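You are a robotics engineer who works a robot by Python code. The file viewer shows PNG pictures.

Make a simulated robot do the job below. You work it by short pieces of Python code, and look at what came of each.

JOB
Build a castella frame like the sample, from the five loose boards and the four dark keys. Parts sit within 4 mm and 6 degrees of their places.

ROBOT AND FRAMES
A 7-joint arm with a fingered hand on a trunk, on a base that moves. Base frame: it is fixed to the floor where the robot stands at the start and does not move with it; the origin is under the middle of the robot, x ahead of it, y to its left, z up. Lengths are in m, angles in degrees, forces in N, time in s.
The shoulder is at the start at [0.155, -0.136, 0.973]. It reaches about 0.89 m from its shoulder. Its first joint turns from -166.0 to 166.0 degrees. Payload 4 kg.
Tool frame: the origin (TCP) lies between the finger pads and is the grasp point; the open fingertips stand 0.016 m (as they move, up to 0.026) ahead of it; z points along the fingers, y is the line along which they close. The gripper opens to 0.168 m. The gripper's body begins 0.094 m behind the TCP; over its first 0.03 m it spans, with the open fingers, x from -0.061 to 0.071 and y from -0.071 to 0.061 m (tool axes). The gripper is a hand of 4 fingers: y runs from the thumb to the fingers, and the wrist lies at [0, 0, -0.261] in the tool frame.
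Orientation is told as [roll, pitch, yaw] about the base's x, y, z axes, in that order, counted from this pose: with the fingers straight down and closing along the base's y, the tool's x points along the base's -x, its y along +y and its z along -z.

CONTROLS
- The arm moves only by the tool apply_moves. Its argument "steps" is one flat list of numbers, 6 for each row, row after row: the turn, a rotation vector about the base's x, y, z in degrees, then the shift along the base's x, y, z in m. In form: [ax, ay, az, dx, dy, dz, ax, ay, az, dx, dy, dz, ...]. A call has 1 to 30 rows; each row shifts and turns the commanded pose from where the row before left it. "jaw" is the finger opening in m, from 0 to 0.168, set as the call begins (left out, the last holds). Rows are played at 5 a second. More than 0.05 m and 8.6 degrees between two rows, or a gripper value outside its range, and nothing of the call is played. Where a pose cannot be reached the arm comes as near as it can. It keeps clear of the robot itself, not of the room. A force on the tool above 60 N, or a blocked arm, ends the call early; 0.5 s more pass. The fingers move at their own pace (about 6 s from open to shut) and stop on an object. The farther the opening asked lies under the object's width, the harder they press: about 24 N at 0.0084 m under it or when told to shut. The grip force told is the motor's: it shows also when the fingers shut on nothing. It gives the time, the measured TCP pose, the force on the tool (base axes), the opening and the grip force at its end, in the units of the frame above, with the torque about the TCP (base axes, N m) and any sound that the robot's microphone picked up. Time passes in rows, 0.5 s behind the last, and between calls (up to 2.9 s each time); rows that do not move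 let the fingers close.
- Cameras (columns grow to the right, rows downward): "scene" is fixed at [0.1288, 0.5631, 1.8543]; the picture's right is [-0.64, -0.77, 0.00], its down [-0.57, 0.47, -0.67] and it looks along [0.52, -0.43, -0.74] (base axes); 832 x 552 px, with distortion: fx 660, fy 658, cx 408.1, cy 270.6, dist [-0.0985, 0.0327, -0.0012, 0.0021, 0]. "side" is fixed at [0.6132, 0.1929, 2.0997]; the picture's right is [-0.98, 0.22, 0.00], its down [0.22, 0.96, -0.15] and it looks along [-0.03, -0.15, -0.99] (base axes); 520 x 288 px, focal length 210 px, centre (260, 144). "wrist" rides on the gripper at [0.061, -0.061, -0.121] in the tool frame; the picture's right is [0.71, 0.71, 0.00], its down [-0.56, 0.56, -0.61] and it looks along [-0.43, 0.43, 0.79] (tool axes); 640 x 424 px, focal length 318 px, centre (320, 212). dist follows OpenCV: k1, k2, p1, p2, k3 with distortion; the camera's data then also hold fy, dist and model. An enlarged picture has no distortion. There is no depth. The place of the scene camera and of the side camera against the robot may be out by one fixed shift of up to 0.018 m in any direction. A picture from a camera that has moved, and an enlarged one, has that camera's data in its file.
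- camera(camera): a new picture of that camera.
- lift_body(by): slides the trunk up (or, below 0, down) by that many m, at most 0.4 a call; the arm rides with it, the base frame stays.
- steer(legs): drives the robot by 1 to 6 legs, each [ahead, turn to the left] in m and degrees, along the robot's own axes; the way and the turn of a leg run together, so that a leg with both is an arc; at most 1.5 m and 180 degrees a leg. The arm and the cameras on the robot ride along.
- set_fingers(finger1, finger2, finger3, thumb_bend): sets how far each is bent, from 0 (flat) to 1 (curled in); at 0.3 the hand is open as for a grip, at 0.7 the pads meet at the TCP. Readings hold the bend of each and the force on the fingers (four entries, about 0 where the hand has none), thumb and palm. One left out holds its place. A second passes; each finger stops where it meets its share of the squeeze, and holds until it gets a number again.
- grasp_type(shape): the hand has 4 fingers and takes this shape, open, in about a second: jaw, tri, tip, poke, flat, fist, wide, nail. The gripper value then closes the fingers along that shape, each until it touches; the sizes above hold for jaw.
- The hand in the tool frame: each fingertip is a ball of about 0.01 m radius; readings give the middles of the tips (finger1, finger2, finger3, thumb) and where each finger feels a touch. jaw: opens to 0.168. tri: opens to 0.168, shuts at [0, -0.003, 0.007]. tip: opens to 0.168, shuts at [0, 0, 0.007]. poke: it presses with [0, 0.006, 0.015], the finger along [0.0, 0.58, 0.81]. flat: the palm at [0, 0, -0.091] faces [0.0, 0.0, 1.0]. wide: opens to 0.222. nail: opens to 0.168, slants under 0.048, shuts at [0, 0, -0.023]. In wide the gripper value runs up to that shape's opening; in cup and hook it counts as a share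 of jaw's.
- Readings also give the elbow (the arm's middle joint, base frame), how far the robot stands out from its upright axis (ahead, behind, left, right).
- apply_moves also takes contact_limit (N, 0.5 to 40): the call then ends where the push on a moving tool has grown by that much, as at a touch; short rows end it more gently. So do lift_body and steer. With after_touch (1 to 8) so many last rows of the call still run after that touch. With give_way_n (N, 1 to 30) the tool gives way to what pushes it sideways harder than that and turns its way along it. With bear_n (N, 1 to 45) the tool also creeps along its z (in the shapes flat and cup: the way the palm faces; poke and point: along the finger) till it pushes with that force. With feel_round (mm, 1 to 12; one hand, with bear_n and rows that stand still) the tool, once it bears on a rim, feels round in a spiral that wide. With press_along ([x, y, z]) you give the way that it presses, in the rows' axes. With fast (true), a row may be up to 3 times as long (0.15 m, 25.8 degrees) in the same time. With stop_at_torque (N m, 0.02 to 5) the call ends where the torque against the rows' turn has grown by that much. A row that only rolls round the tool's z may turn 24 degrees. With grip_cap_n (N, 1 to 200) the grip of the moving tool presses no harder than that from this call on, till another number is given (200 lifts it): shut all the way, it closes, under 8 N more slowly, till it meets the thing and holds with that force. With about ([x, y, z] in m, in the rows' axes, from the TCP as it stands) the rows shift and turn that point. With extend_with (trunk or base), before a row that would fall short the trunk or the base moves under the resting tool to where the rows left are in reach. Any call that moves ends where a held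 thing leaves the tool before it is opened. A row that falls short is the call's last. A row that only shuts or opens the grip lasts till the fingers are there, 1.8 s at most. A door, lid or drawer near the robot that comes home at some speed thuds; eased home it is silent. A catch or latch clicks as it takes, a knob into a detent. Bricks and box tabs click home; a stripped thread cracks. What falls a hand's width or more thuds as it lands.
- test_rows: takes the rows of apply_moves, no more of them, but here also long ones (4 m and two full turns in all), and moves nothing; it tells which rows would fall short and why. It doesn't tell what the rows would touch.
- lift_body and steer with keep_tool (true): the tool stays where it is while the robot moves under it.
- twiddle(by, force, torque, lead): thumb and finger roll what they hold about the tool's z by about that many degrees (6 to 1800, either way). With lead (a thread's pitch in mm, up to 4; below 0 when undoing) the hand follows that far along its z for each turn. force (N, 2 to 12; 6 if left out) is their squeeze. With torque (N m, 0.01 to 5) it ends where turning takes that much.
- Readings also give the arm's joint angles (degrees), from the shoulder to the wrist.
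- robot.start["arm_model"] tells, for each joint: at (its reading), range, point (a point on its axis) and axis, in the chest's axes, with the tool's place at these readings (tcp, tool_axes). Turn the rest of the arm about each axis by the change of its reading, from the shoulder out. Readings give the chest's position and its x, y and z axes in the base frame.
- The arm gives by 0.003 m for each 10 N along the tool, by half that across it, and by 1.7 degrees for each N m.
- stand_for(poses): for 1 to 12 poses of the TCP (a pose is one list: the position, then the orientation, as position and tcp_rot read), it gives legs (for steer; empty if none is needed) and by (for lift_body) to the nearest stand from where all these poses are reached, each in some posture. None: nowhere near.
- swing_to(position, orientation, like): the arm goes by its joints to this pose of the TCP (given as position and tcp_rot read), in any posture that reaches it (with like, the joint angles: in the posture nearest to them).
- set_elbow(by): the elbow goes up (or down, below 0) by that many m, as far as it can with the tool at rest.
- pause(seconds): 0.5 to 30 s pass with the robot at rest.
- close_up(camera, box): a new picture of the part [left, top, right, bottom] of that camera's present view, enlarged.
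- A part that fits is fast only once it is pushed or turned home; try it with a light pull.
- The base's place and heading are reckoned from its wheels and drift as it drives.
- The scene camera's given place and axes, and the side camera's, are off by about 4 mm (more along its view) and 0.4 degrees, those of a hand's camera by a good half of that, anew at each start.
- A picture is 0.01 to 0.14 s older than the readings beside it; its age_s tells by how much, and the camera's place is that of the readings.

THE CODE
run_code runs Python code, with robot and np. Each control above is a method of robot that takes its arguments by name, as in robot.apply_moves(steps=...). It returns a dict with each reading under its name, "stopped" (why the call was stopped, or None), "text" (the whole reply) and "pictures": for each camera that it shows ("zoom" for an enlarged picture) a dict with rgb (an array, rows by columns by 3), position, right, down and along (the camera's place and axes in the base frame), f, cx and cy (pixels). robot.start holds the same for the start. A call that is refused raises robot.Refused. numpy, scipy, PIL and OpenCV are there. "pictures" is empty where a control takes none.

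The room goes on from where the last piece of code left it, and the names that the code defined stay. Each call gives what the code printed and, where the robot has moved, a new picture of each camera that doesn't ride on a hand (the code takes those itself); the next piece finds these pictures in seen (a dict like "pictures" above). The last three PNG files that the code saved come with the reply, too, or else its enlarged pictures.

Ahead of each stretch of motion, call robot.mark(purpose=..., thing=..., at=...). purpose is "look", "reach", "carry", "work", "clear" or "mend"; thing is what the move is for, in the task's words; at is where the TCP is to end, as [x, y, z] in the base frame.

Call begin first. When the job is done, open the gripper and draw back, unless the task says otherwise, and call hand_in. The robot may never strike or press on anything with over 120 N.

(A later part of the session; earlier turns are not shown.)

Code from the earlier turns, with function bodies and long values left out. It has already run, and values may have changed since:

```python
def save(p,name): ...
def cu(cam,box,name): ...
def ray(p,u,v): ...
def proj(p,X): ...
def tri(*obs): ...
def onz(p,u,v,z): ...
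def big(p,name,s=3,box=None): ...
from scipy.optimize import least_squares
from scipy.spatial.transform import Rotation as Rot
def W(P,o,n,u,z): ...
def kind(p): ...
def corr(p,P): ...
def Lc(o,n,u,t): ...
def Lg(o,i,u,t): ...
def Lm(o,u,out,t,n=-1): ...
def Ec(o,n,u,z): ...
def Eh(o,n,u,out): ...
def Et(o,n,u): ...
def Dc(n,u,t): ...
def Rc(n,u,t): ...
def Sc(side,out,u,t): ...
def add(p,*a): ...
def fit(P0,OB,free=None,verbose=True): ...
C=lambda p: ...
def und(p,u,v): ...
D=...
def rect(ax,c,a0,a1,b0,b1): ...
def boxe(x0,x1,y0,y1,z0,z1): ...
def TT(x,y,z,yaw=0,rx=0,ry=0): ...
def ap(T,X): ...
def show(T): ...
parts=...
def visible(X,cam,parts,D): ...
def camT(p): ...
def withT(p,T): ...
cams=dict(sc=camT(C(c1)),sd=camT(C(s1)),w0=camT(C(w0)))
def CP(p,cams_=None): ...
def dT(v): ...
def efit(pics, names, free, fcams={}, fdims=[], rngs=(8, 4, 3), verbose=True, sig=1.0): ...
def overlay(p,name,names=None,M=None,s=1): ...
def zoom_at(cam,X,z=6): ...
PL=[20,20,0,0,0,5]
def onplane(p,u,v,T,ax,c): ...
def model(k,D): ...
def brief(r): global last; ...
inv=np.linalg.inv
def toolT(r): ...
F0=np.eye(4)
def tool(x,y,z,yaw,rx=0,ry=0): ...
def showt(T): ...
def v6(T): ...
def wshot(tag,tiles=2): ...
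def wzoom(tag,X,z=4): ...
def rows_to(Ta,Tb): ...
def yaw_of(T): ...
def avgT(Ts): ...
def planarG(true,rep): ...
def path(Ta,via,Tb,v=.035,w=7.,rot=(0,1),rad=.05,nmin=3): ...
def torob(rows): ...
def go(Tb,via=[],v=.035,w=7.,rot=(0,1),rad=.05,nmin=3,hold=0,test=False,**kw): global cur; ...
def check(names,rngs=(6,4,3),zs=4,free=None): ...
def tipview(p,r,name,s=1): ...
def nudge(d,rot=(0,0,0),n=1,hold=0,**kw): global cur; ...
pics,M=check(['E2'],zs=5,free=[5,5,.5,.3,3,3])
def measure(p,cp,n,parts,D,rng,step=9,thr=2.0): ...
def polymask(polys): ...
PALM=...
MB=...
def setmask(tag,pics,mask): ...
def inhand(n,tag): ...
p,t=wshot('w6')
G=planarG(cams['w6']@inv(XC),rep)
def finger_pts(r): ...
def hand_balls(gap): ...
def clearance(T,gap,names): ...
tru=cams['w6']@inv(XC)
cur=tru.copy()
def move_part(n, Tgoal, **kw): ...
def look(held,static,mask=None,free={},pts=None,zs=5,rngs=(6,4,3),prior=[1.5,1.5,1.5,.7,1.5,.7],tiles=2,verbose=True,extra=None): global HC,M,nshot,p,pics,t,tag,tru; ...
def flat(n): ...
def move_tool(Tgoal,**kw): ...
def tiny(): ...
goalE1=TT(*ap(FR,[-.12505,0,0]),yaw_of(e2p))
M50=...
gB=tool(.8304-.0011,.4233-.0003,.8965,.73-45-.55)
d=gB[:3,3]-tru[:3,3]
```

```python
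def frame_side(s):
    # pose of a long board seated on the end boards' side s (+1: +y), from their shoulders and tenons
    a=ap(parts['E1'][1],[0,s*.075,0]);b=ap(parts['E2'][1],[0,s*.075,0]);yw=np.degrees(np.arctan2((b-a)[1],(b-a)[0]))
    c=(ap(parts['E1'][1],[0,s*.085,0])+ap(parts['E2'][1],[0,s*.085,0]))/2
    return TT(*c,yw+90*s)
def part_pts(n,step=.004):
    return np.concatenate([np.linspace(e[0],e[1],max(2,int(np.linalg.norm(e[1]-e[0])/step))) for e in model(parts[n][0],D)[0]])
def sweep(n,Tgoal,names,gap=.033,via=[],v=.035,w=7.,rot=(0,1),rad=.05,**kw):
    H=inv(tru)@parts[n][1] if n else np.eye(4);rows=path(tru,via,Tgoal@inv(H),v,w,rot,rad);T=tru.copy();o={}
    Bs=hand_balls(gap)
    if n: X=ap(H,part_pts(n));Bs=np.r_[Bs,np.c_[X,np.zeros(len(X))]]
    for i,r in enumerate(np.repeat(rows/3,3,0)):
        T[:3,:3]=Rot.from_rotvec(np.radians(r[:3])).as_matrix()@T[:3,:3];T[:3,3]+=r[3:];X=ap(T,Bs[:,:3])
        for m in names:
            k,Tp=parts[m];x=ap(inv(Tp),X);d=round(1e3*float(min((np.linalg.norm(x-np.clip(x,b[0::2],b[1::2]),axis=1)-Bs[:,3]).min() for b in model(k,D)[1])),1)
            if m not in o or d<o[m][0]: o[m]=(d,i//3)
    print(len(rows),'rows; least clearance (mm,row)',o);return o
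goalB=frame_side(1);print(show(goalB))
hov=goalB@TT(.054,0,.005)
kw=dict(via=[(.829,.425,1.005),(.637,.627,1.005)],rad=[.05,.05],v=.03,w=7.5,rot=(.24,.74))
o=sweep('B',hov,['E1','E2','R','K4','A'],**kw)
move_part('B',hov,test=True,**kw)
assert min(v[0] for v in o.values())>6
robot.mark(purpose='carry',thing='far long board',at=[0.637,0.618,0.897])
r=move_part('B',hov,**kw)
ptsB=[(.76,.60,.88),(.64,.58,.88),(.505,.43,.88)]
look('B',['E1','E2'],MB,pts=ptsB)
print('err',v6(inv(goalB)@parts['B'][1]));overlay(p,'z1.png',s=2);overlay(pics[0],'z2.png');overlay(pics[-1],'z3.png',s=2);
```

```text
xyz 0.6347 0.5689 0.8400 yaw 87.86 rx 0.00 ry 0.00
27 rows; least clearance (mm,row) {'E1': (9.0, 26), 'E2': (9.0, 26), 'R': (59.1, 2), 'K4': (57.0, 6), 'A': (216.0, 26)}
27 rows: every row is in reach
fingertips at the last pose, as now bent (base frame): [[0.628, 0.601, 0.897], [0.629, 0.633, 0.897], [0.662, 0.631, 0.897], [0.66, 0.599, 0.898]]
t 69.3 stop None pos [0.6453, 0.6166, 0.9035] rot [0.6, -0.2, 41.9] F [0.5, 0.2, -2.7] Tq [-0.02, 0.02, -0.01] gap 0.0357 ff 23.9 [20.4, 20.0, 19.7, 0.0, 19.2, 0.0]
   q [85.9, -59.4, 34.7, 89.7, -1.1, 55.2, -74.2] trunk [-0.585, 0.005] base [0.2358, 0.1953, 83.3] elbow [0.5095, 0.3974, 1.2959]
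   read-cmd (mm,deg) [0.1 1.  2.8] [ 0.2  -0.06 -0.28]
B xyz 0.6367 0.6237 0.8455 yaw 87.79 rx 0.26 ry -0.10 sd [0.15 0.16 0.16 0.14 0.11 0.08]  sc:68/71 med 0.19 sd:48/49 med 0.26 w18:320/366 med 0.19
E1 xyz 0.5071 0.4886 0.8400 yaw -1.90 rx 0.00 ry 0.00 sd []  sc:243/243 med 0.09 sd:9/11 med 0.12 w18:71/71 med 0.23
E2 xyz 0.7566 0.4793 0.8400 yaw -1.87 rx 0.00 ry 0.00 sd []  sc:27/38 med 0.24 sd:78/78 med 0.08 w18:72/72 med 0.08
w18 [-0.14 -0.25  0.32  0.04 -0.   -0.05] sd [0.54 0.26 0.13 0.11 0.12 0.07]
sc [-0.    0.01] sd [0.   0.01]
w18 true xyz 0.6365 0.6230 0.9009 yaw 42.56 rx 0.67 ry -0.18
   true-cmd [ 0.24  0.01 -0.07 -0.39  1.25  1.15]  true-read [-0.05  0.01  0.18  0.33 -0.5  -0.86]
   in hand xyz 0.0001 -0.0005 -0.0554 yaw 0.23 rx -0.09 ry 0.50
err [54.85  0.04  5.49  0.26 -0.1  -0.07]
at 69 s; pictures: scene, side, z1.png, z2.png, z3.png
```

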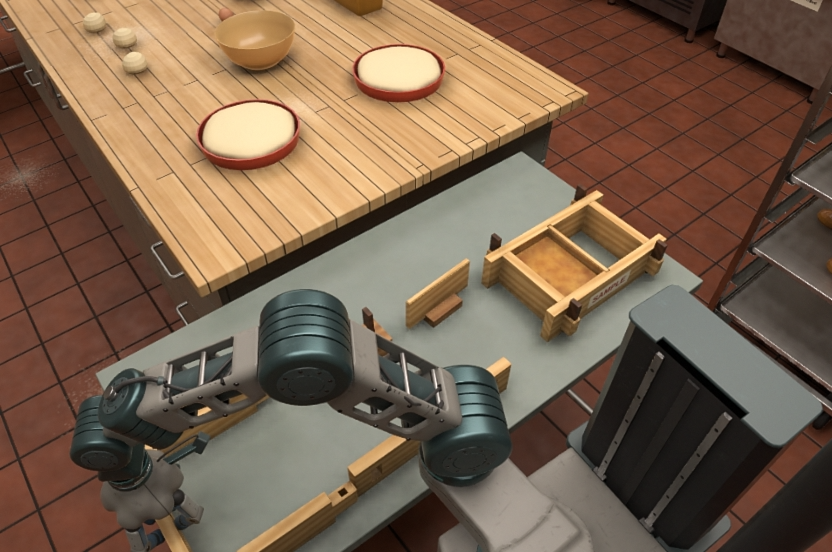

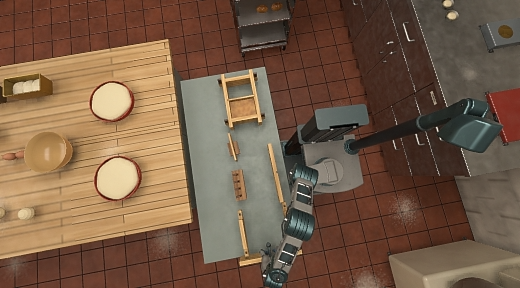

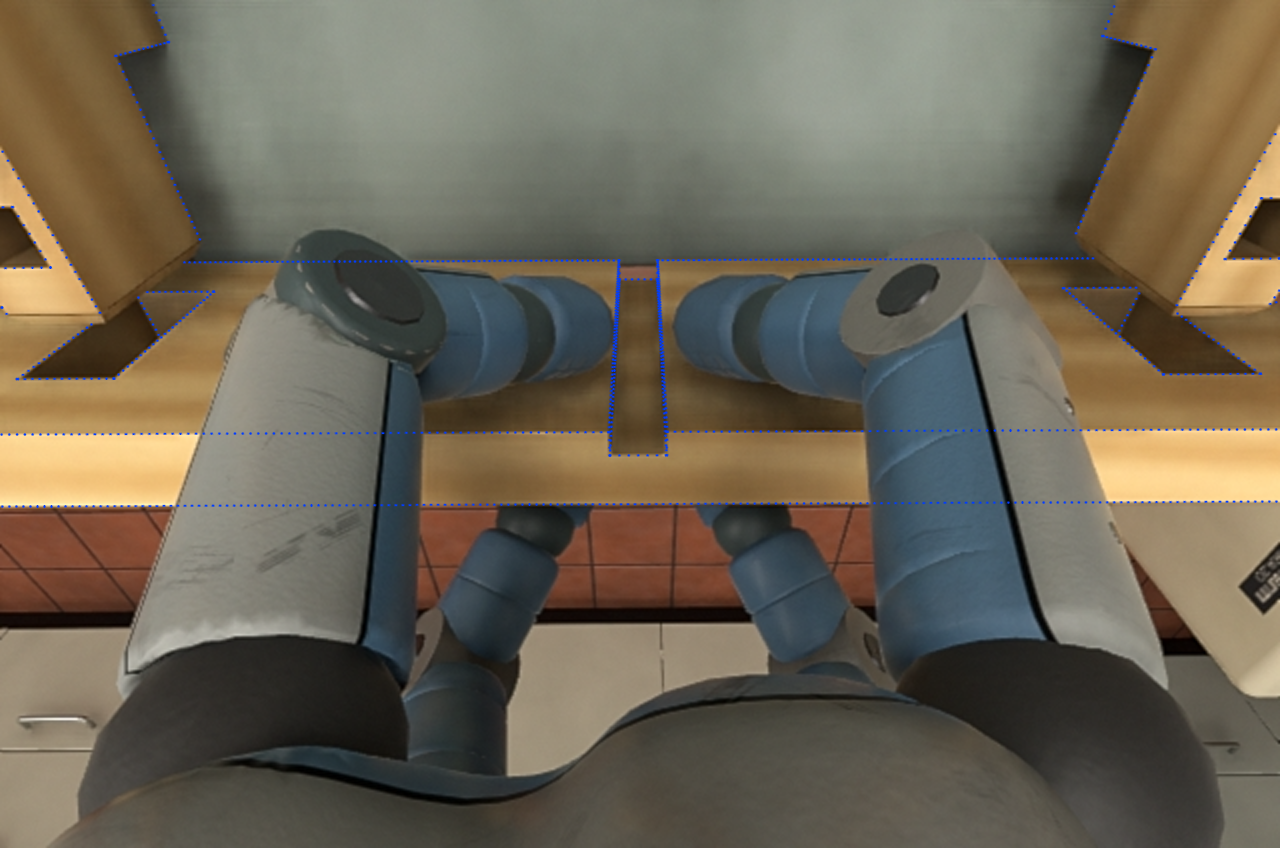

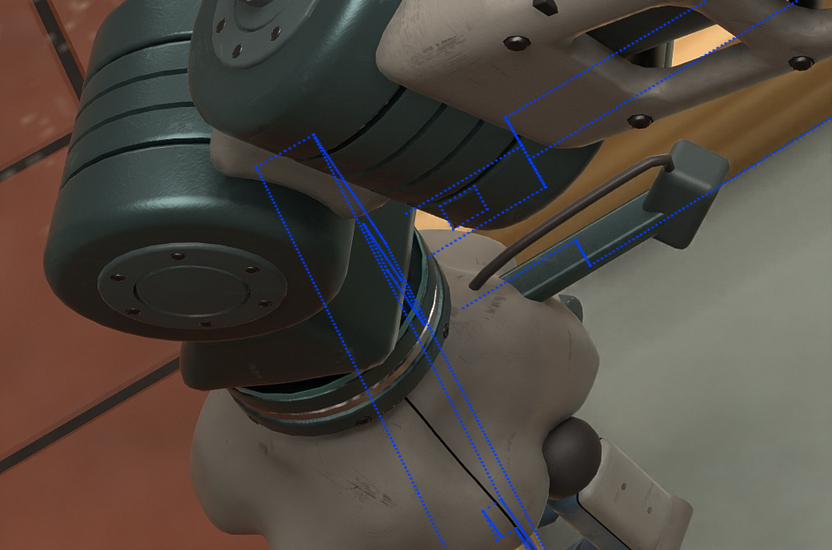

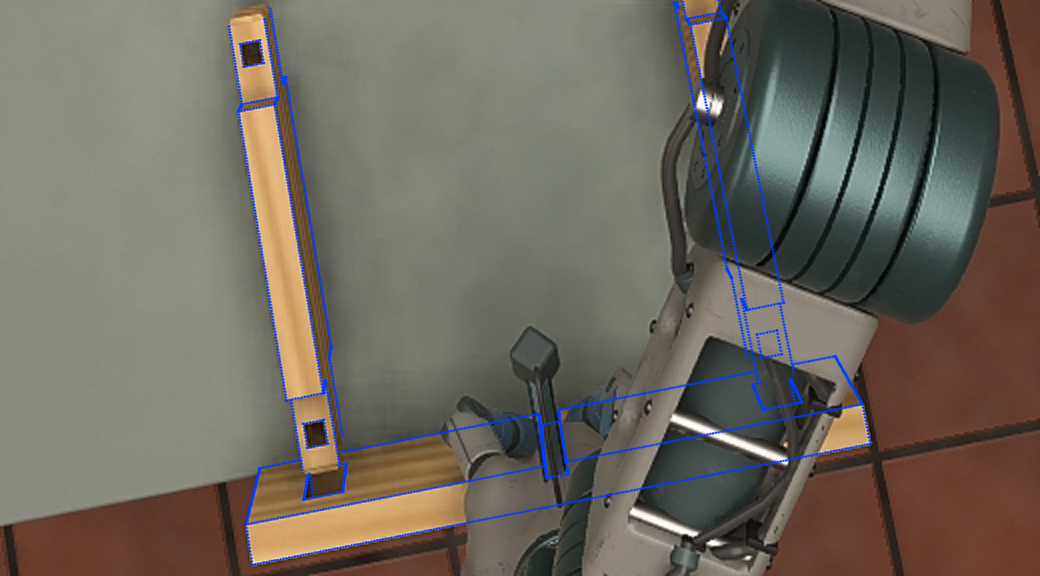

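```python
def joints(n,s):
    # tenon places in the long board's frame (mm): along the board, up, and shoulder gap
    Ti=inv(parts[n][1])
    for e in ('E1','E2'):
        a=ap(Ti@parts[e][1],[0,s*.118,.04]);b=ap(Ti@parts[e][1],[0,s*D['Lb']/2,.04])
        print('  ',n,e,'tip side %.2f up %.2f | root side %.2f up %.2f | gap %.2f'%((a[1]-np.sign(a[1])*.125)*1e3,(a[2]-.04)*1e3,(b[1]-np.sign(b[1])*.125)*1e3,(b[2]-.04)*1e3,(-.01-b[0])*1e3))
r=move_part('B',goalB@TT(.047,0,.0004),nmin=4,hold=1)
look('B',['E1','E2'],MB,pts=ptsB,prior=[.5,.5,.5,.3,.5,.3])
print('err',v6(inv(goalB)@parts['B'][1]));joints('B',1);overlay(p,'z1.png',s=2);
```

```text
t 70.4 stop None pos [0.6445, 0.6083, 0.8982] rot [0.7, -0.2, 42.5] F [-0.2, -0.3, -1.6] Tq [0.01, 0.04, -0.02] gap 0.0357 ff 24.0 [20.3, 19.8, 19.7, 0.0, 19.3, 0.0]
   q [89.5, -63.2, 35.9, 89.1, -1.0, 54.7, -74.6] trunk [-0.585, 0.005] base [0.2358, 0.1953, 83.3] elbow [0.5063, 0.3896, 1.2923]
   read-cmd (mm,deg) [-0.1  0.4  2.6] [0.38 0.27 0.25]
B xyz 0.6361 0.6155 0.8406 yaw 88.25 rx 0.10 ry -0.05 sd [0.14 0.15 0.16 0.12 0.11 0.08]  sc:77/86 med 0.21 sd:46/47 med 0.35 w19:297/330 med 0.18
E1 xyz 0.5071 0.4886 0.8400 yaw -1.90 rx 0.00 ry 0.00 sd []  sc:243/243 med 0.08 sd:5/5 med 0.09 w19:80/85 med 0.32
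E2 xyz 0.7566 0.4793 0.8400 yaw -1.87 rx 0.00 ry 0.00 sd []  sc:30/40 med 0.18 sd:78/78 med 0.09 w19:80/80 med 0.14
w19 [-0.32 -0.64  0.84 -0.   -0.03 -0.07] sd [0.49 0.26 0.12 0.1  0.11 0.06]
sc [-0.    0.01] sd [0.   0.01]
w19 true xyz 0.6359 0.6150 0.8959 yaw 43.03 rx 0.52 ry -0.21
   true-cmd [ 0.26  0.14  0.33 -0.53  0.91  1.17]  true-read [-0.09 -0.1   0.1   0.79 -0.2  -1.24]
   in hand xyz 0.0000 -0.0005 -0.0553 yaw 0.22 rx -0.11 ry 0.47
err [46.61  0.26  0.57  0.11 -0.05  0.39]
   B E1 tip side -0.19 up -0.78 | root side -0.07 up -0.75 | gap 46.02
   B E2 tip side 0.29 up -0.33 | root side 0.38 up -0.29 | gap 47.73
at 70 s; pictures: scene, side, z1.png
```

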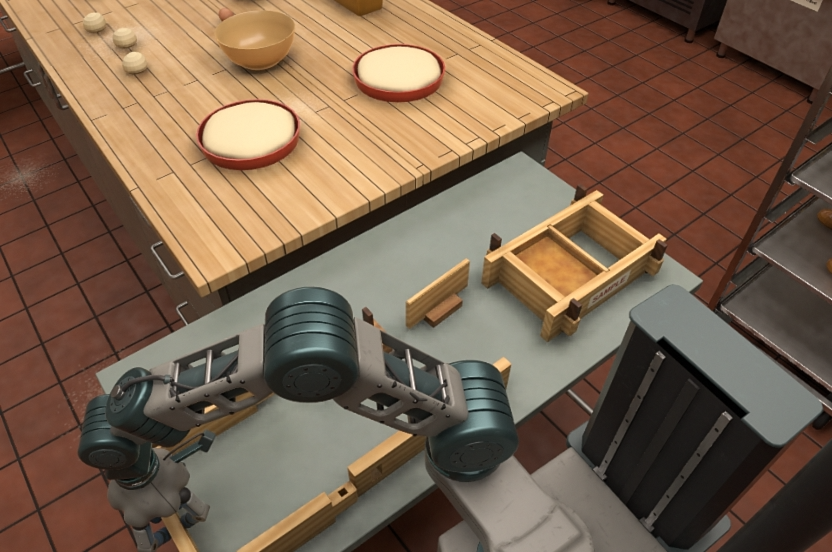

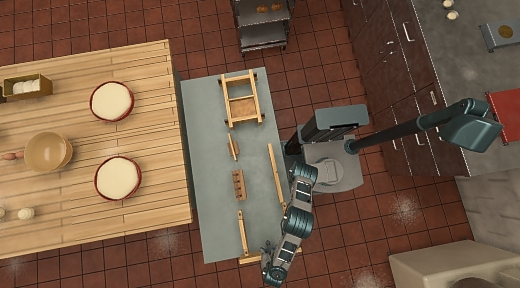

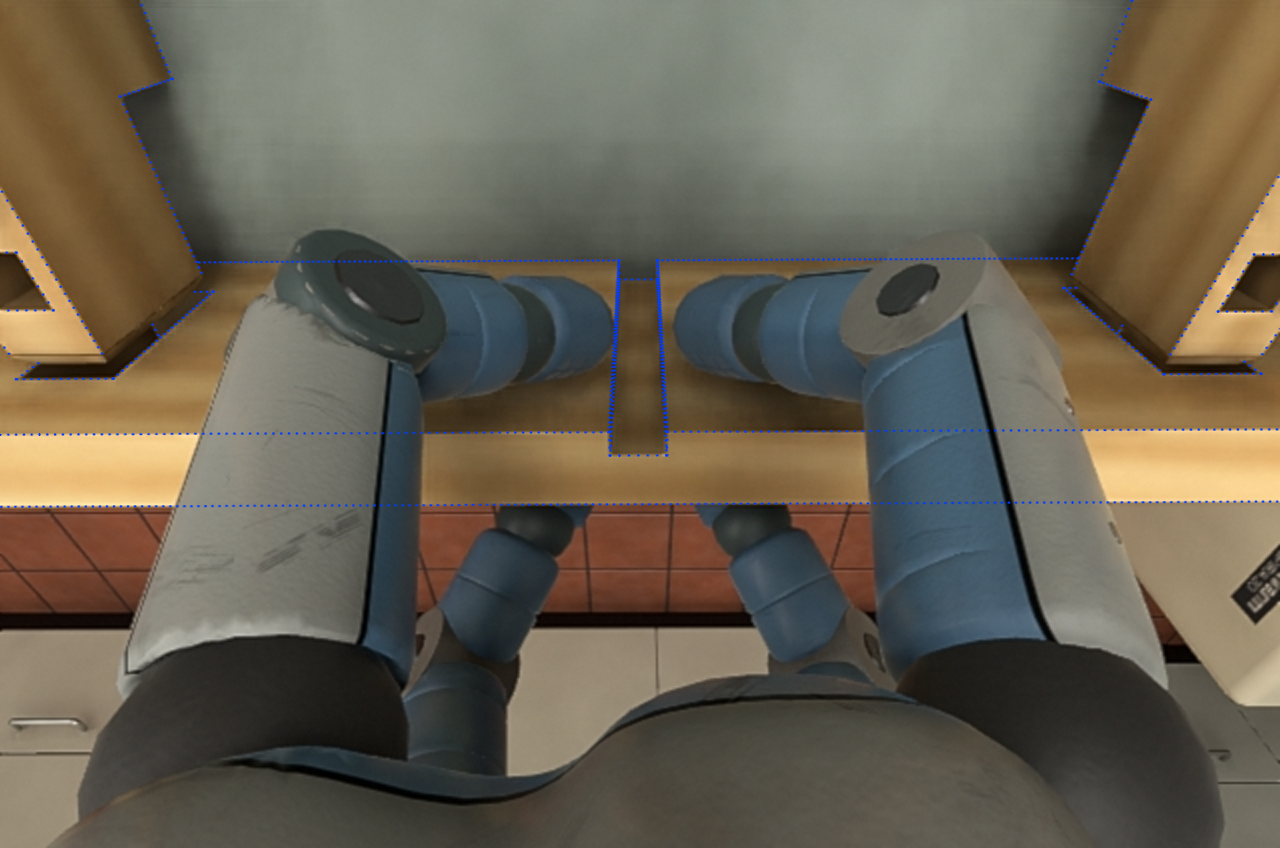

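```python
def play(rows,**kw):
    global cur
    rows=np.array(rows,float);r=brief(robot.apply_moves(steps=[float(x) for x in torob(rows).ravel()],**kw))
    if r['stopped']: cur=G@toolT(r);print(r['text'])
    else:
        cur=cur.copy()
        for x in rows: cur[:3,3]+=x[3:];cur[:3,:3]=Rot.from_rotvec(np.radians(x[:3])).as_matrix()@cur[:3,:3]
    if 'mean force' in r: print('   mean force',r['mean force'])
    return r
ey=(parts['E1'][1][:3,1]+parts['E2'][1][:3,1])/2;ez=np.array([0,0,1.]);ex=np.cross(ey,ez)
robot.mark(purpose='work',thing='far long board onto the tenons',at=[0.635,0.569,0.896])
r=play([np.r_[0,0,0,-ey*a*1e-3-ez*b*1e-3] for a,b in ((1,.35),(1.5,.15),(2,0),(2,0),(2.5,0),(3,0),(3,0))],contact_limit=6)
look('B',[],MB,free={'E1':[1,3,0,0,0,.5],'E2':[1,3,0,0,0,.5]},pts=ptsB,prior=[.5,.5,.5,.3,.5,.3])
print('err',v6(inv(goalB)@parts['B'][1]));joints('B',1);overlay(p,'z1.png',s=2);
```

```text
t 72.3 stop None pos [0.6437, 0.5925, 0.8975] rot [0.6, -0.2, 42.5] F [0.7, 0.2, -2.5] Tq [0.02, -0.03, -0.02] gap 0.0354 ff 24.2 [21.3, 20.6, 19.4, 0.0, 19.0, 0.0]
   q [91.3, -64.4, 34.3, 91.9, -0.9, 53.5, -75.3] trunk [-0.585, 0.005] base [0.2358, 0.1953, 83.3] elbow [0.5055, 0.3786, 1.2985]
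B xyz 0.6359 0.6010 0.8403 yaw 88.23 rx 0.08 ry -0.21 sd [0.2  0.22 0.21 0.12 0.11 0.08]  sc:95/110 med 0.32 sd:46/47 med 0.14 w20:276/307 med 0.14
E1 xyz 0.5070 0.4887 0.8400 yaw -1.74 rx 0.00 ry 0.00 sd [0.16 0.22 0.06]  sc:242/242 med 0.09 sd:1/1 med 0.09 w20:99/100 med 0.20
E2 xyz 0.7568 0.4793 0.8400 yaw -1.94 rx 0.00 ry 0.00 sd [0.23 0.3  0.16]  sc:11/16 med 0.49 sd:75/75 med 0.05 w20:98/98 med 0.19
w20 [-0.02 -0.02  0.16  0.07 -0.01 -0.03] sd [0.48 0.3  0.21 0.1  0.11 0.07]
sc [-0. -0.] sd [0.01 0.01]
w20 true xyz 0.6355 0.6004 0.8957 yaw 43.06 rx 0.56 ry -0.24
   true-cmd [ 0.31  0.15  0.36 -0.36  1.3   1.48]  true-read [-0.03 -0.04  0.14 -0.    0.33 -0.48]
   in hand xyz 0.0001 -0.0006 -0.0554 yaw 0.17 rx -0.15 ry 0.35
err [32.15 -0.05  0.26  0.08 -0.21  0.37]
   B E1 tip side 0.44 up -0.44 | root side 0.42 up -0.28 | gap 31.42
   B E2 tip side 0.15 up -0.08 | root side 0.28 up 0.08 | gap 33.11
at 72 s; pictures: scene, side, z1.png
```

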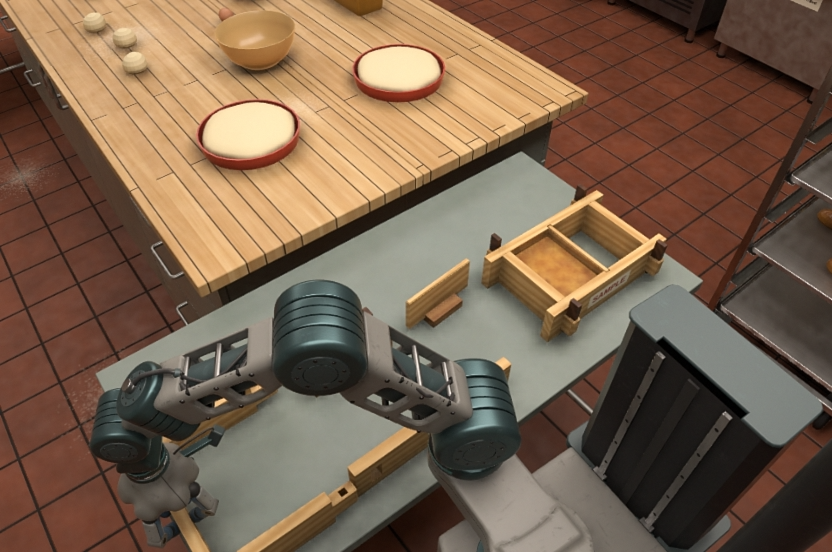

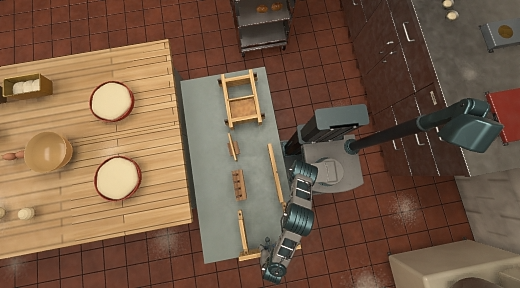

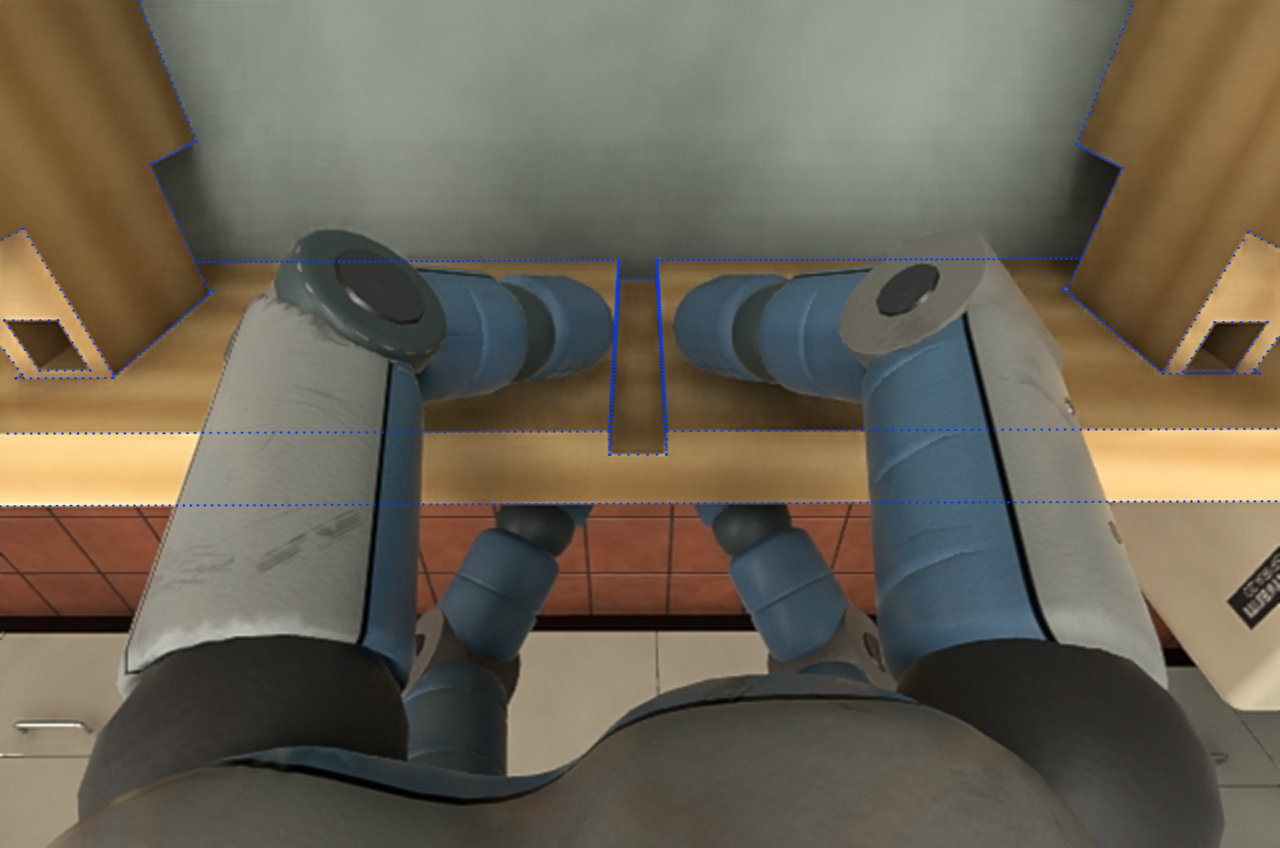

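```python
st=np.array([2,3,4,4.5,4.5,4.5,4,3,2,1.3]);print(st.sum())
r=play([np.r_[0,0,-.035,-ey*a*1e-3-(ez*.04e-3+ex*.1e-3)*(i<3)] for i,a in enumerate(st)],contact_limit=6)
look('B',['A'],MB,free={'E1':[1,3,0,0,0,.5],'E2':[1,3,0,0,0,.5]},pts=ptsB,prior=[.5,.5,.5,.3,.5,.3])
print('err',v6(inv(goalB)@parts['B'][1]));joints('B',1);overlay(p,'z1.png',s=2);overlay(pics[-1],'z2.png',s=2);
```

```text
32.8
t 74.8 stop None pos [0.6405, 0.5601, 0.897] rot [0.7, -0.4, 42.1] F [0.0, 1.2, 0.0] Tq [-0.01, -0.05, 0.05] gap 0.0357 ff 24.1 [22.1, 21.8, 20.4, 0.0, 18.6, 0.1]
   q [95.2, -66.6, 30.7, 97.9, -0.8, 50.8, -76.7] trunk [-0.585, 0.005] base [0.2358, 0.1953, 83.3] elbow [0.4996, 0.3597, 1.3077]
B xyz 0.6344 0.5682 0.8402 yaw 87.87 rx 0.11 ry -0.35 sd [0.23 0.22 0.21 0.13 0.15 0.08]  sc:92/98 med 0.08 sd:41/43 med 0.16 w21:261/289 med 0.19
A xyz 0.5117 0.1983 0.8400 yaw -1.13 rx 0.00 ry 0.00 sd []  sc:124/130 med 0.07
E1 xyz 0.5068 0.4874 0.8400 yaw -1.75 rx 0.00 ry 0.00 sd [0.09 0.23 0.06]  sc:242/244 med 0.08 sd:2/2 med 0.35 w21:73/83 med 0.16
E2 xyz 0.7566 0.4785 0.8400 yaw -1.97 rx 0.00 ry 0.00 sd [0.24 0.37 0.18]  sc:8/14 med 0.70 sd:70/70 med 0.07 w21:78/83 med 0.24
w21 [-0.42 -0.13  0.12  0.   -0.02 -0.05] sd [0.52 0.32 0.18 0.12 0.11 0.09]
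sc [-0.  0.] sd [0.01 0.01]
w21 true xyz 0.6340 0.5674 0.8954 yaw 42.67 rx 0.71 ry -0.43
   true-cmd [ 0.55  0.1   0.32 -0.53  1.11  1.38]  true-read [ 0.01 -0.03  0.15  1.53 -0.15 -0.34]
   in hand xyz 0.0000 -0.0005 -0.0553 yaw 0.20 rx -0.09 ry 0.46
err [-0.72  0.28  0.19  0.11 -0.35  0.01]
   B E1 tip side 0.31 up -0.63 | root side 0.03 up -0.36 | gap 0.48
   B E2 tip side -0.12 up -0.15 | root side -0.24 up 0.12 | gap 0.15
at 75 s; pictures: scene, side, z1.png, z2.png
```

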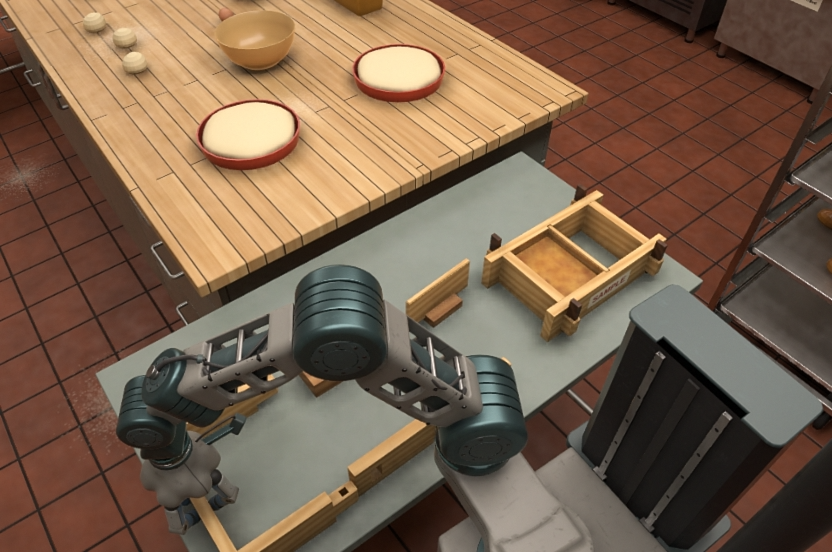

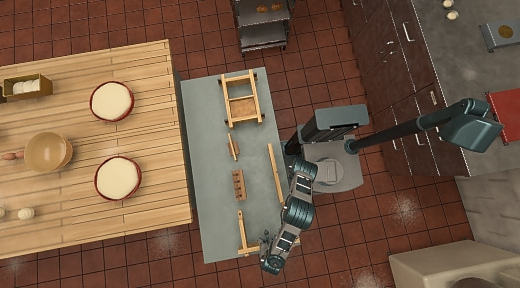

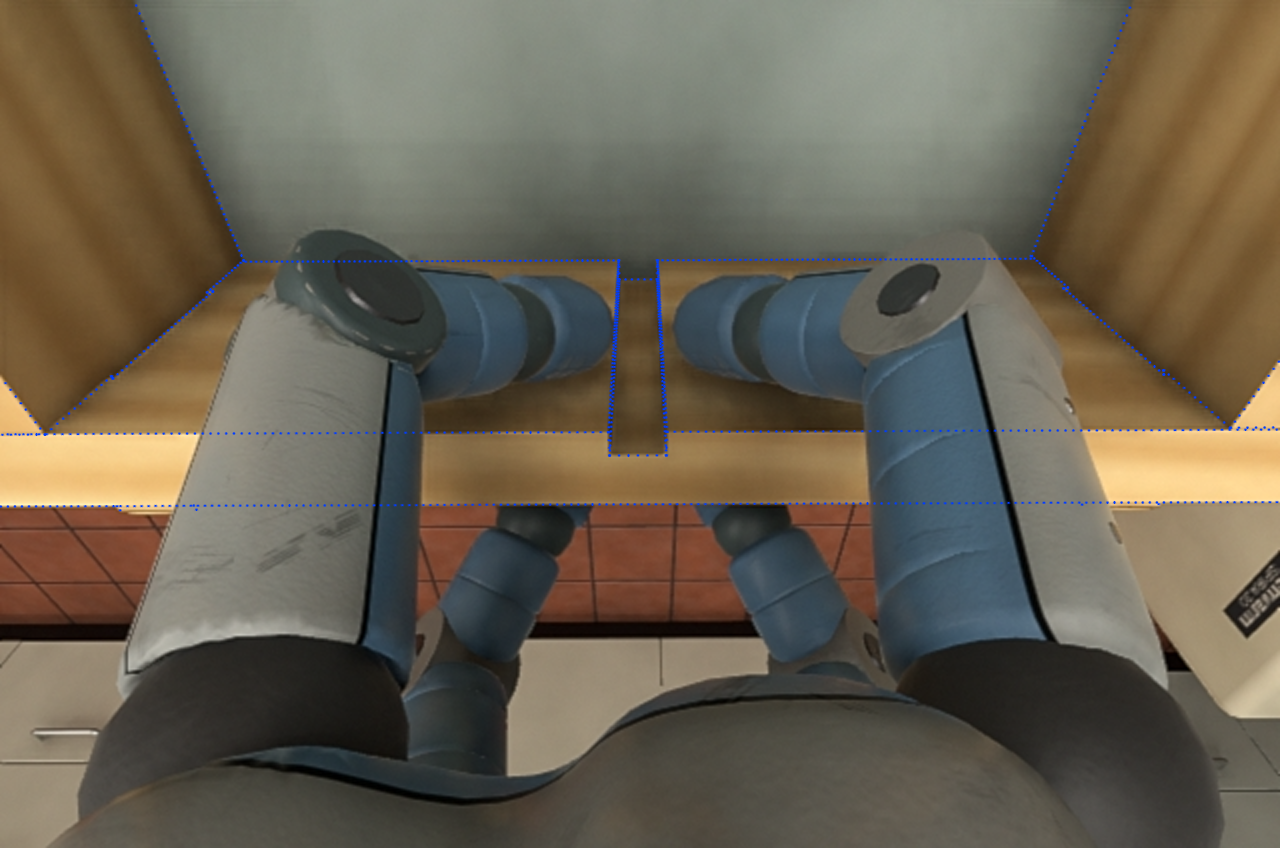

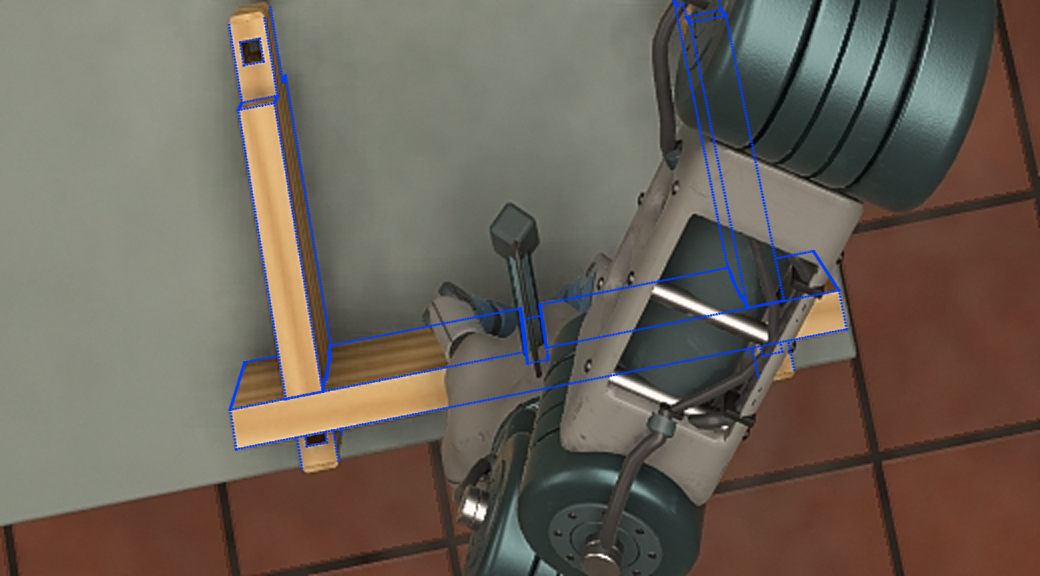

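```python
AM=robot.start['arm_model']
def chestT(r):
    T=np.eye(4);U,_,Vt=np.linalg.svd(np.array(r['chest axes']).T);T[:3,:3]=U@Vt;T[:3,3]=r['chest position'];return G@T
def fk(q,Ch):
    T=Ch.copy();pts=[]
    for a,a0,pt,ax in zip(q,AM['at'],AM['point'],AM['axis']):
        pts.append(ap(T,pt));J=np.eye(4);J[:3,:3]=Rot.from_rotvec(np.radians(a-a0)*np.array(ax)/np.linalg.norm(ax)).as_matrix();J[:3,3]=pt-J[:3,:3]@pt;T=T@J
    E=np.eye(4);E[:3,:3]=np.array(AM['tool_axes']).T;E[:3,3]=AM['tcp'];return T@E,np.array(pts)
Ch=chestT(last);q0=np.array(last['joint angles']);print(showt(fk(q0,Ch)[0]),fk(q0,Ch)[1])
def ik(T,j1,qi):
    s=least_squares(lambda x:rows_to(fk(np.r_[j1,x],Ch)[0],T)*[1,1,1,300,300,300],qi);return np.r_[j1,s.x],s.cost
gA=tool(.5117-.0005,.1983,.8965,-1.13-45-.35)
for j1 in (35,40,45):
    for z in (.8965,.97): print(j1,z,*ik(TT(0,0,z-.8965)@gA,j1,[90,0,140,0,40,-90]))
qa,_=ik(TT(0,0,.075)@tru,95,q0[1:]);qb,_=ik(TT(0,0,.075)@gA,40,[90,0,140,0,40,-90])
for s in np.linspace(0,1,9):
    T,pts=fk(qa+(qb-qa)*s,Ch);print(showt(T),pts[3])
a=cur;b=TT(0,0,.09)@cur;c=TT(0,0,.09)@gA
print(robot.test_rows(steps=[float(x) for x in torob(np.array([rows_to(a,b),rows_to(b,c),rows_to(c,gA)])).ravel()])['text'])
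q=zoom_at('scene',np.array([.38,.25,.97]),3.5);save(q,'z1.png')
```

```text
xyz 0.6353 0.5692 0.8979 yaw 42.53 rx 0.63 ry -0.46 [[0.2393 0.2602 0.9425]
 [0.402  0.2275 1.0224]
 [0.402  0.2275 1.1022]
 [0.496  0.3629 1.3094]
 [0.6031 0.517  1.2055]
 [0.6356 0.5657 1.1587]
 [0.6355 0.5666 1.0887]]
35 0.8965 [ 35.      97.8031   2.0284 140.5702  -0.0084  37.4015 -92.5083] 1.7059501847148942e-26
35 0.97 [ 35.      97.8069  -9.3028 134.5603  -0.0131  54.7427 -92.5062] 3.3239424545397734e-23
40 0.8965 [ 40.      93.1315  -0.7083 143.8363  -0.0084  36.8723 -92.8368] 1.494967884535667e-17
40 0.97 [ 40.      93.1356 -12.5206 137.5971  -0.0132  54.9238 -92.8348] 1.744925651760225e-24
45 0.8965 [ 45.      88.1729  -3.5626 147.0641  -0.0083  36.4988 -92.8783] 1.7049141664216367e-17
45 0.97 [ 45.      88.1774 -15.872  140.5621  -0.0134  55.3102 -92.8764] 3.462899174272341e-27
xyz 0.6340 0.5674 0.9704 yaw 42.67 rx 0.71 ry -0.43 [0.4805 0.3401 1.3289]
xyz 0.6926 0.5121 0.9758 yaw 31.52 rx 0.63 ry -0.40 [0.4929 0.3271 1.3389]
xyz 0.7270 0.4497 0.9798 yaw 20.37 rx 0.54 ry -0.35 [0.4923 0.3159 1.3475]
xyz 0.7369 0.3857 0.9823 yaw 9.22 rx 0.45 ry -0.31 [0.48   0.3094 1.3546]
xyz 0.7238 0.3255 0.9833 yaw -1.93 rx 0.36 ry -0.26 [0.4586 0.3099 1.3601]
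xyz 0.6904 0.2739 0.9827 yaw -13.07 rx 0.27 ry -0.20 [0.4309 0.3186 1.364 ]
xyz 0.6406 0.2342 0.9806 yaw -24.21 rx 0.18 ry -0.14 [0.4004 0.336  1.3663]
xyz 0.5793 0.2087 0.9768 yaw -35.35 rx 0.09 ry -0.07 [0.3706 0.3611 1.367 ]
xyz 0.5112 0.1983 0.9715 yaw -46.48 rx -0.00 ry -0.00 [0.3444 0.3923 1.366 ]
every row is in reach
fingertips at the last pose, as now bent (base frame): [[0.5, 0.21, 0.894], [0.532, 0.209, 0.894], [0.531, 0.177, 0.894], [0.499, 0.178, 0.894]]
at 75 s; pictures: scene, side, z1.png
```

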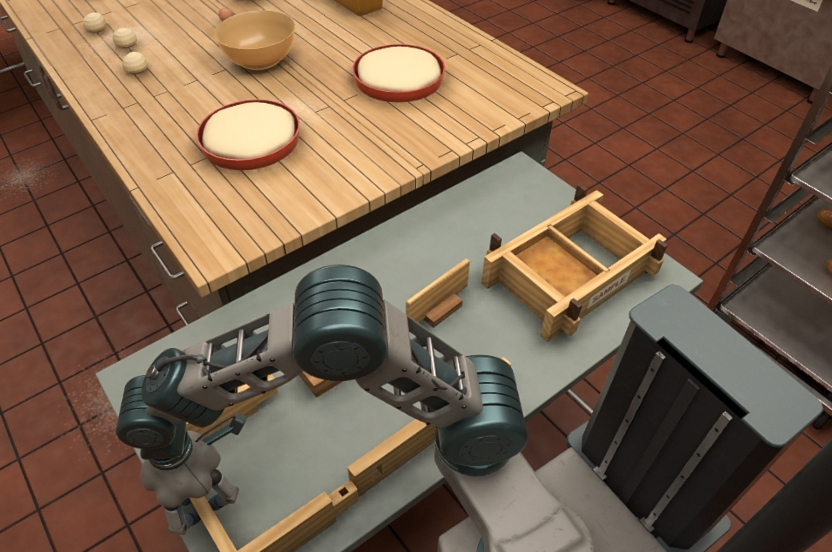

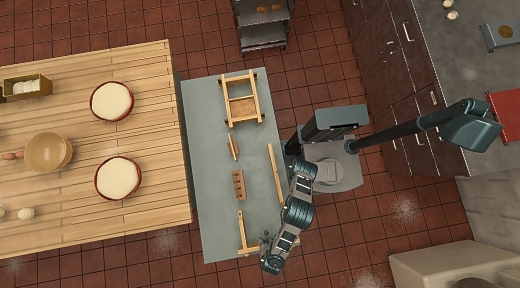

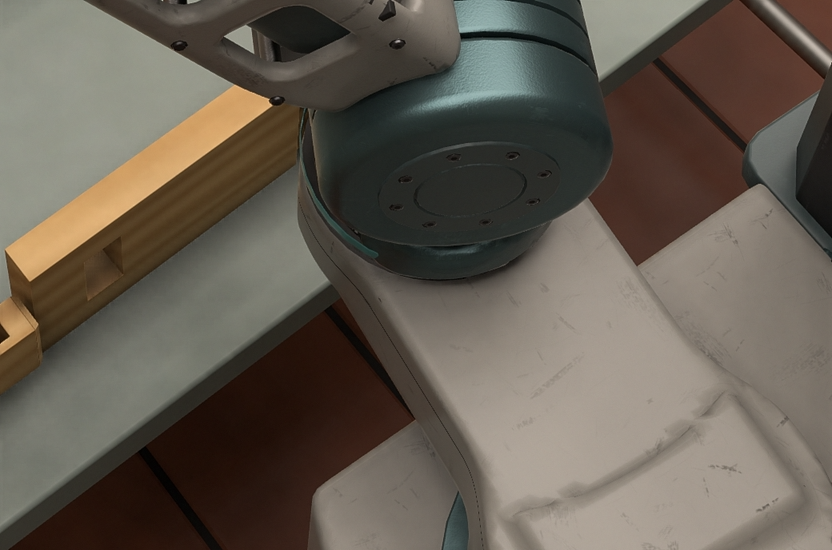

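```python
robot.mark(purpose='clear',thing='far long board',at=[0.634,0.567,0.985])
r=nudge([0,0,0],hold=1,jaw=.05);flat('B')
r=go(TT(.0005,.0005,.088)@cur,v=.03)
qb,_=ik(TT(0,0,.08)@gA,38,[90,0,140,0,40,-90])
Tr=inv(G)@TT(0,0,.08)@gA
robot.mark(purpose='reach',thing='near long board',at=[0.511,0.198,0.897])
r=brief(robot.swing_to(position=[float(x) for x in Tr[:3,3]],orientation=[0,0,float(yaw_of(Tr@F0))],like=[float(x) for x in qb]))
cur=TT(0,0,.08)@gA
look(None,['R','D'],M50,free={'A':PL,'B':PL,'E2':PL,'E1':PL},pts=[(.51,.15,.88),(.76,.53,.88),(.6,.55,.88),(.505,.43,.88)])
joints('B',1);overlay(p,'z1.png');overlay(pics[-1],'z2.png',s=2);
```

```text
t 76.1 stop None pos [0.6412, 0.5604, 0.8978] rot [0.7, -0.3, 42.1] F [0.3, 0.5, 0.1] Tq [0.04, 0.01, -0.03] gap 0.0506 ff 0.0 [0.0, 0.0, 0.0, 0.0, 0.0, 0.0]
   q [95.2, -66.6, 30.8, 98.1, -0.9, 50.7, -76.6] trunk [-0.585, 0.005] base [0.2358, 0.1953, 83.3] elbow [0.4996, 0.3597, 1.3077]
t 78.2 stop None pos [0.6417, 0.5597, 0.9842] rot [0.7, -0.3, 42.1] F [-0.4, 1.1, 0.6] Tq [-0.01, -0.03, -0.03] gap 0.0504 ff 0.0 [0.0, 0.0, 0.1, 0.0, 0.0, 0.0]
   q [92.3, -63.0, 21.3, 93.5, -1.3, 64.7, -76.8] trunk [-0.585, 0.005] base [0.2358, 0.1953, 83.3] elbow [0.4833, 0.3365, 1.3319]
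   read-cmd (mm,deg) [-1.2 -0.9  1.2] [0.45 0.19 0.2 ]
t 83.0 stop None pos [0.516, 0.1939, 0.9776] rot [0.3, -0.2, -46.8] F [1.1, -0.2, -0.4] Tq [-0.01, -0.04, 0.0] gap 0.0504 ff 0.0 [0.1, 0.1, 0.0, 0.0, 0.1, 0.0]
   q [43.3, 89.8, -16.0, 138.9, -0.4, 56.9, -92.7] trunk [-0.585, 0.005] base [0.2358, 0.1953, 83.3] elbow [0.3455, 0.3903, 1.364]
R xyz 0.7280 0.2228 0.8400 yaw -2.15 rx 0.00 ry 0.00 sd []  sd:27/27 med 0.08 w22:64/64 med 0.07
D xyz 0.7187 0.0060 0.8460 yaw 3.26 rx 0.04 ry 0.21 sd []  w22:5/5 med 0.15
A xyz 0.5118 0.1985 0.8400 yaw -1.11 rx 0.00 ry 0.00 sd [0.16 0.22 0.03]  sc:121/138 med 0.12 sd:29/31 med 0.09 w22:272/286 med 0.08
B xyz 0.6339 0.5671 0.8400 yaw 87.86 rx 0.00 ry 0.00 sd [0.17 0.28 0.03]  sc:383/385 med 0.08 sd:33/33 med 0.15 w22:20/20 med 0.20
E2 xyz 0.7564 0.4777 0.8400 yaw -1.93 rx 0.00 ry 0.00 sd [0.17 0.23 0.06]  sc:290/291 med 0.09 sd:54/54 med 0.09 w22:24/24 med 0.12
E1 xyz 0.5067 0.4868 0.8400 yaw -1.69 rx 0.00 ry 0.00 sd [0.14 0.23 0.05]  sc:290/292 med 0.08 sd:59/64 med 0.08 w22:57/58 med 0.09
w22 [ 0.06  0.15  0.25  0.04 -0.   -0.03] sd [0.38 0.28 0.21 0.05 0.05 0.03]
sc [-0.  0.] sd [0.01 0.01]
w22 true xyz 0.5111 0.1969 0.9755 yaw -46.15 rx 0.10 ry -0.14
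   true-cmd [-0.03 -0.17  0.33 -0.07 -1.42 -1.05]  true-read [-0.07  0.14  0.14  0.86 -1.59 -0.83]
   B E1 tip side 0.08 up 0.00 | root side -0.27 up 0.00 | gap 0.26
   B E2 tip side -0.30 up 0.00 | root side -0.46 up 0.00 | gap 0.03
at 83 s; pictures: scene, side, z1.png, z2.png
```

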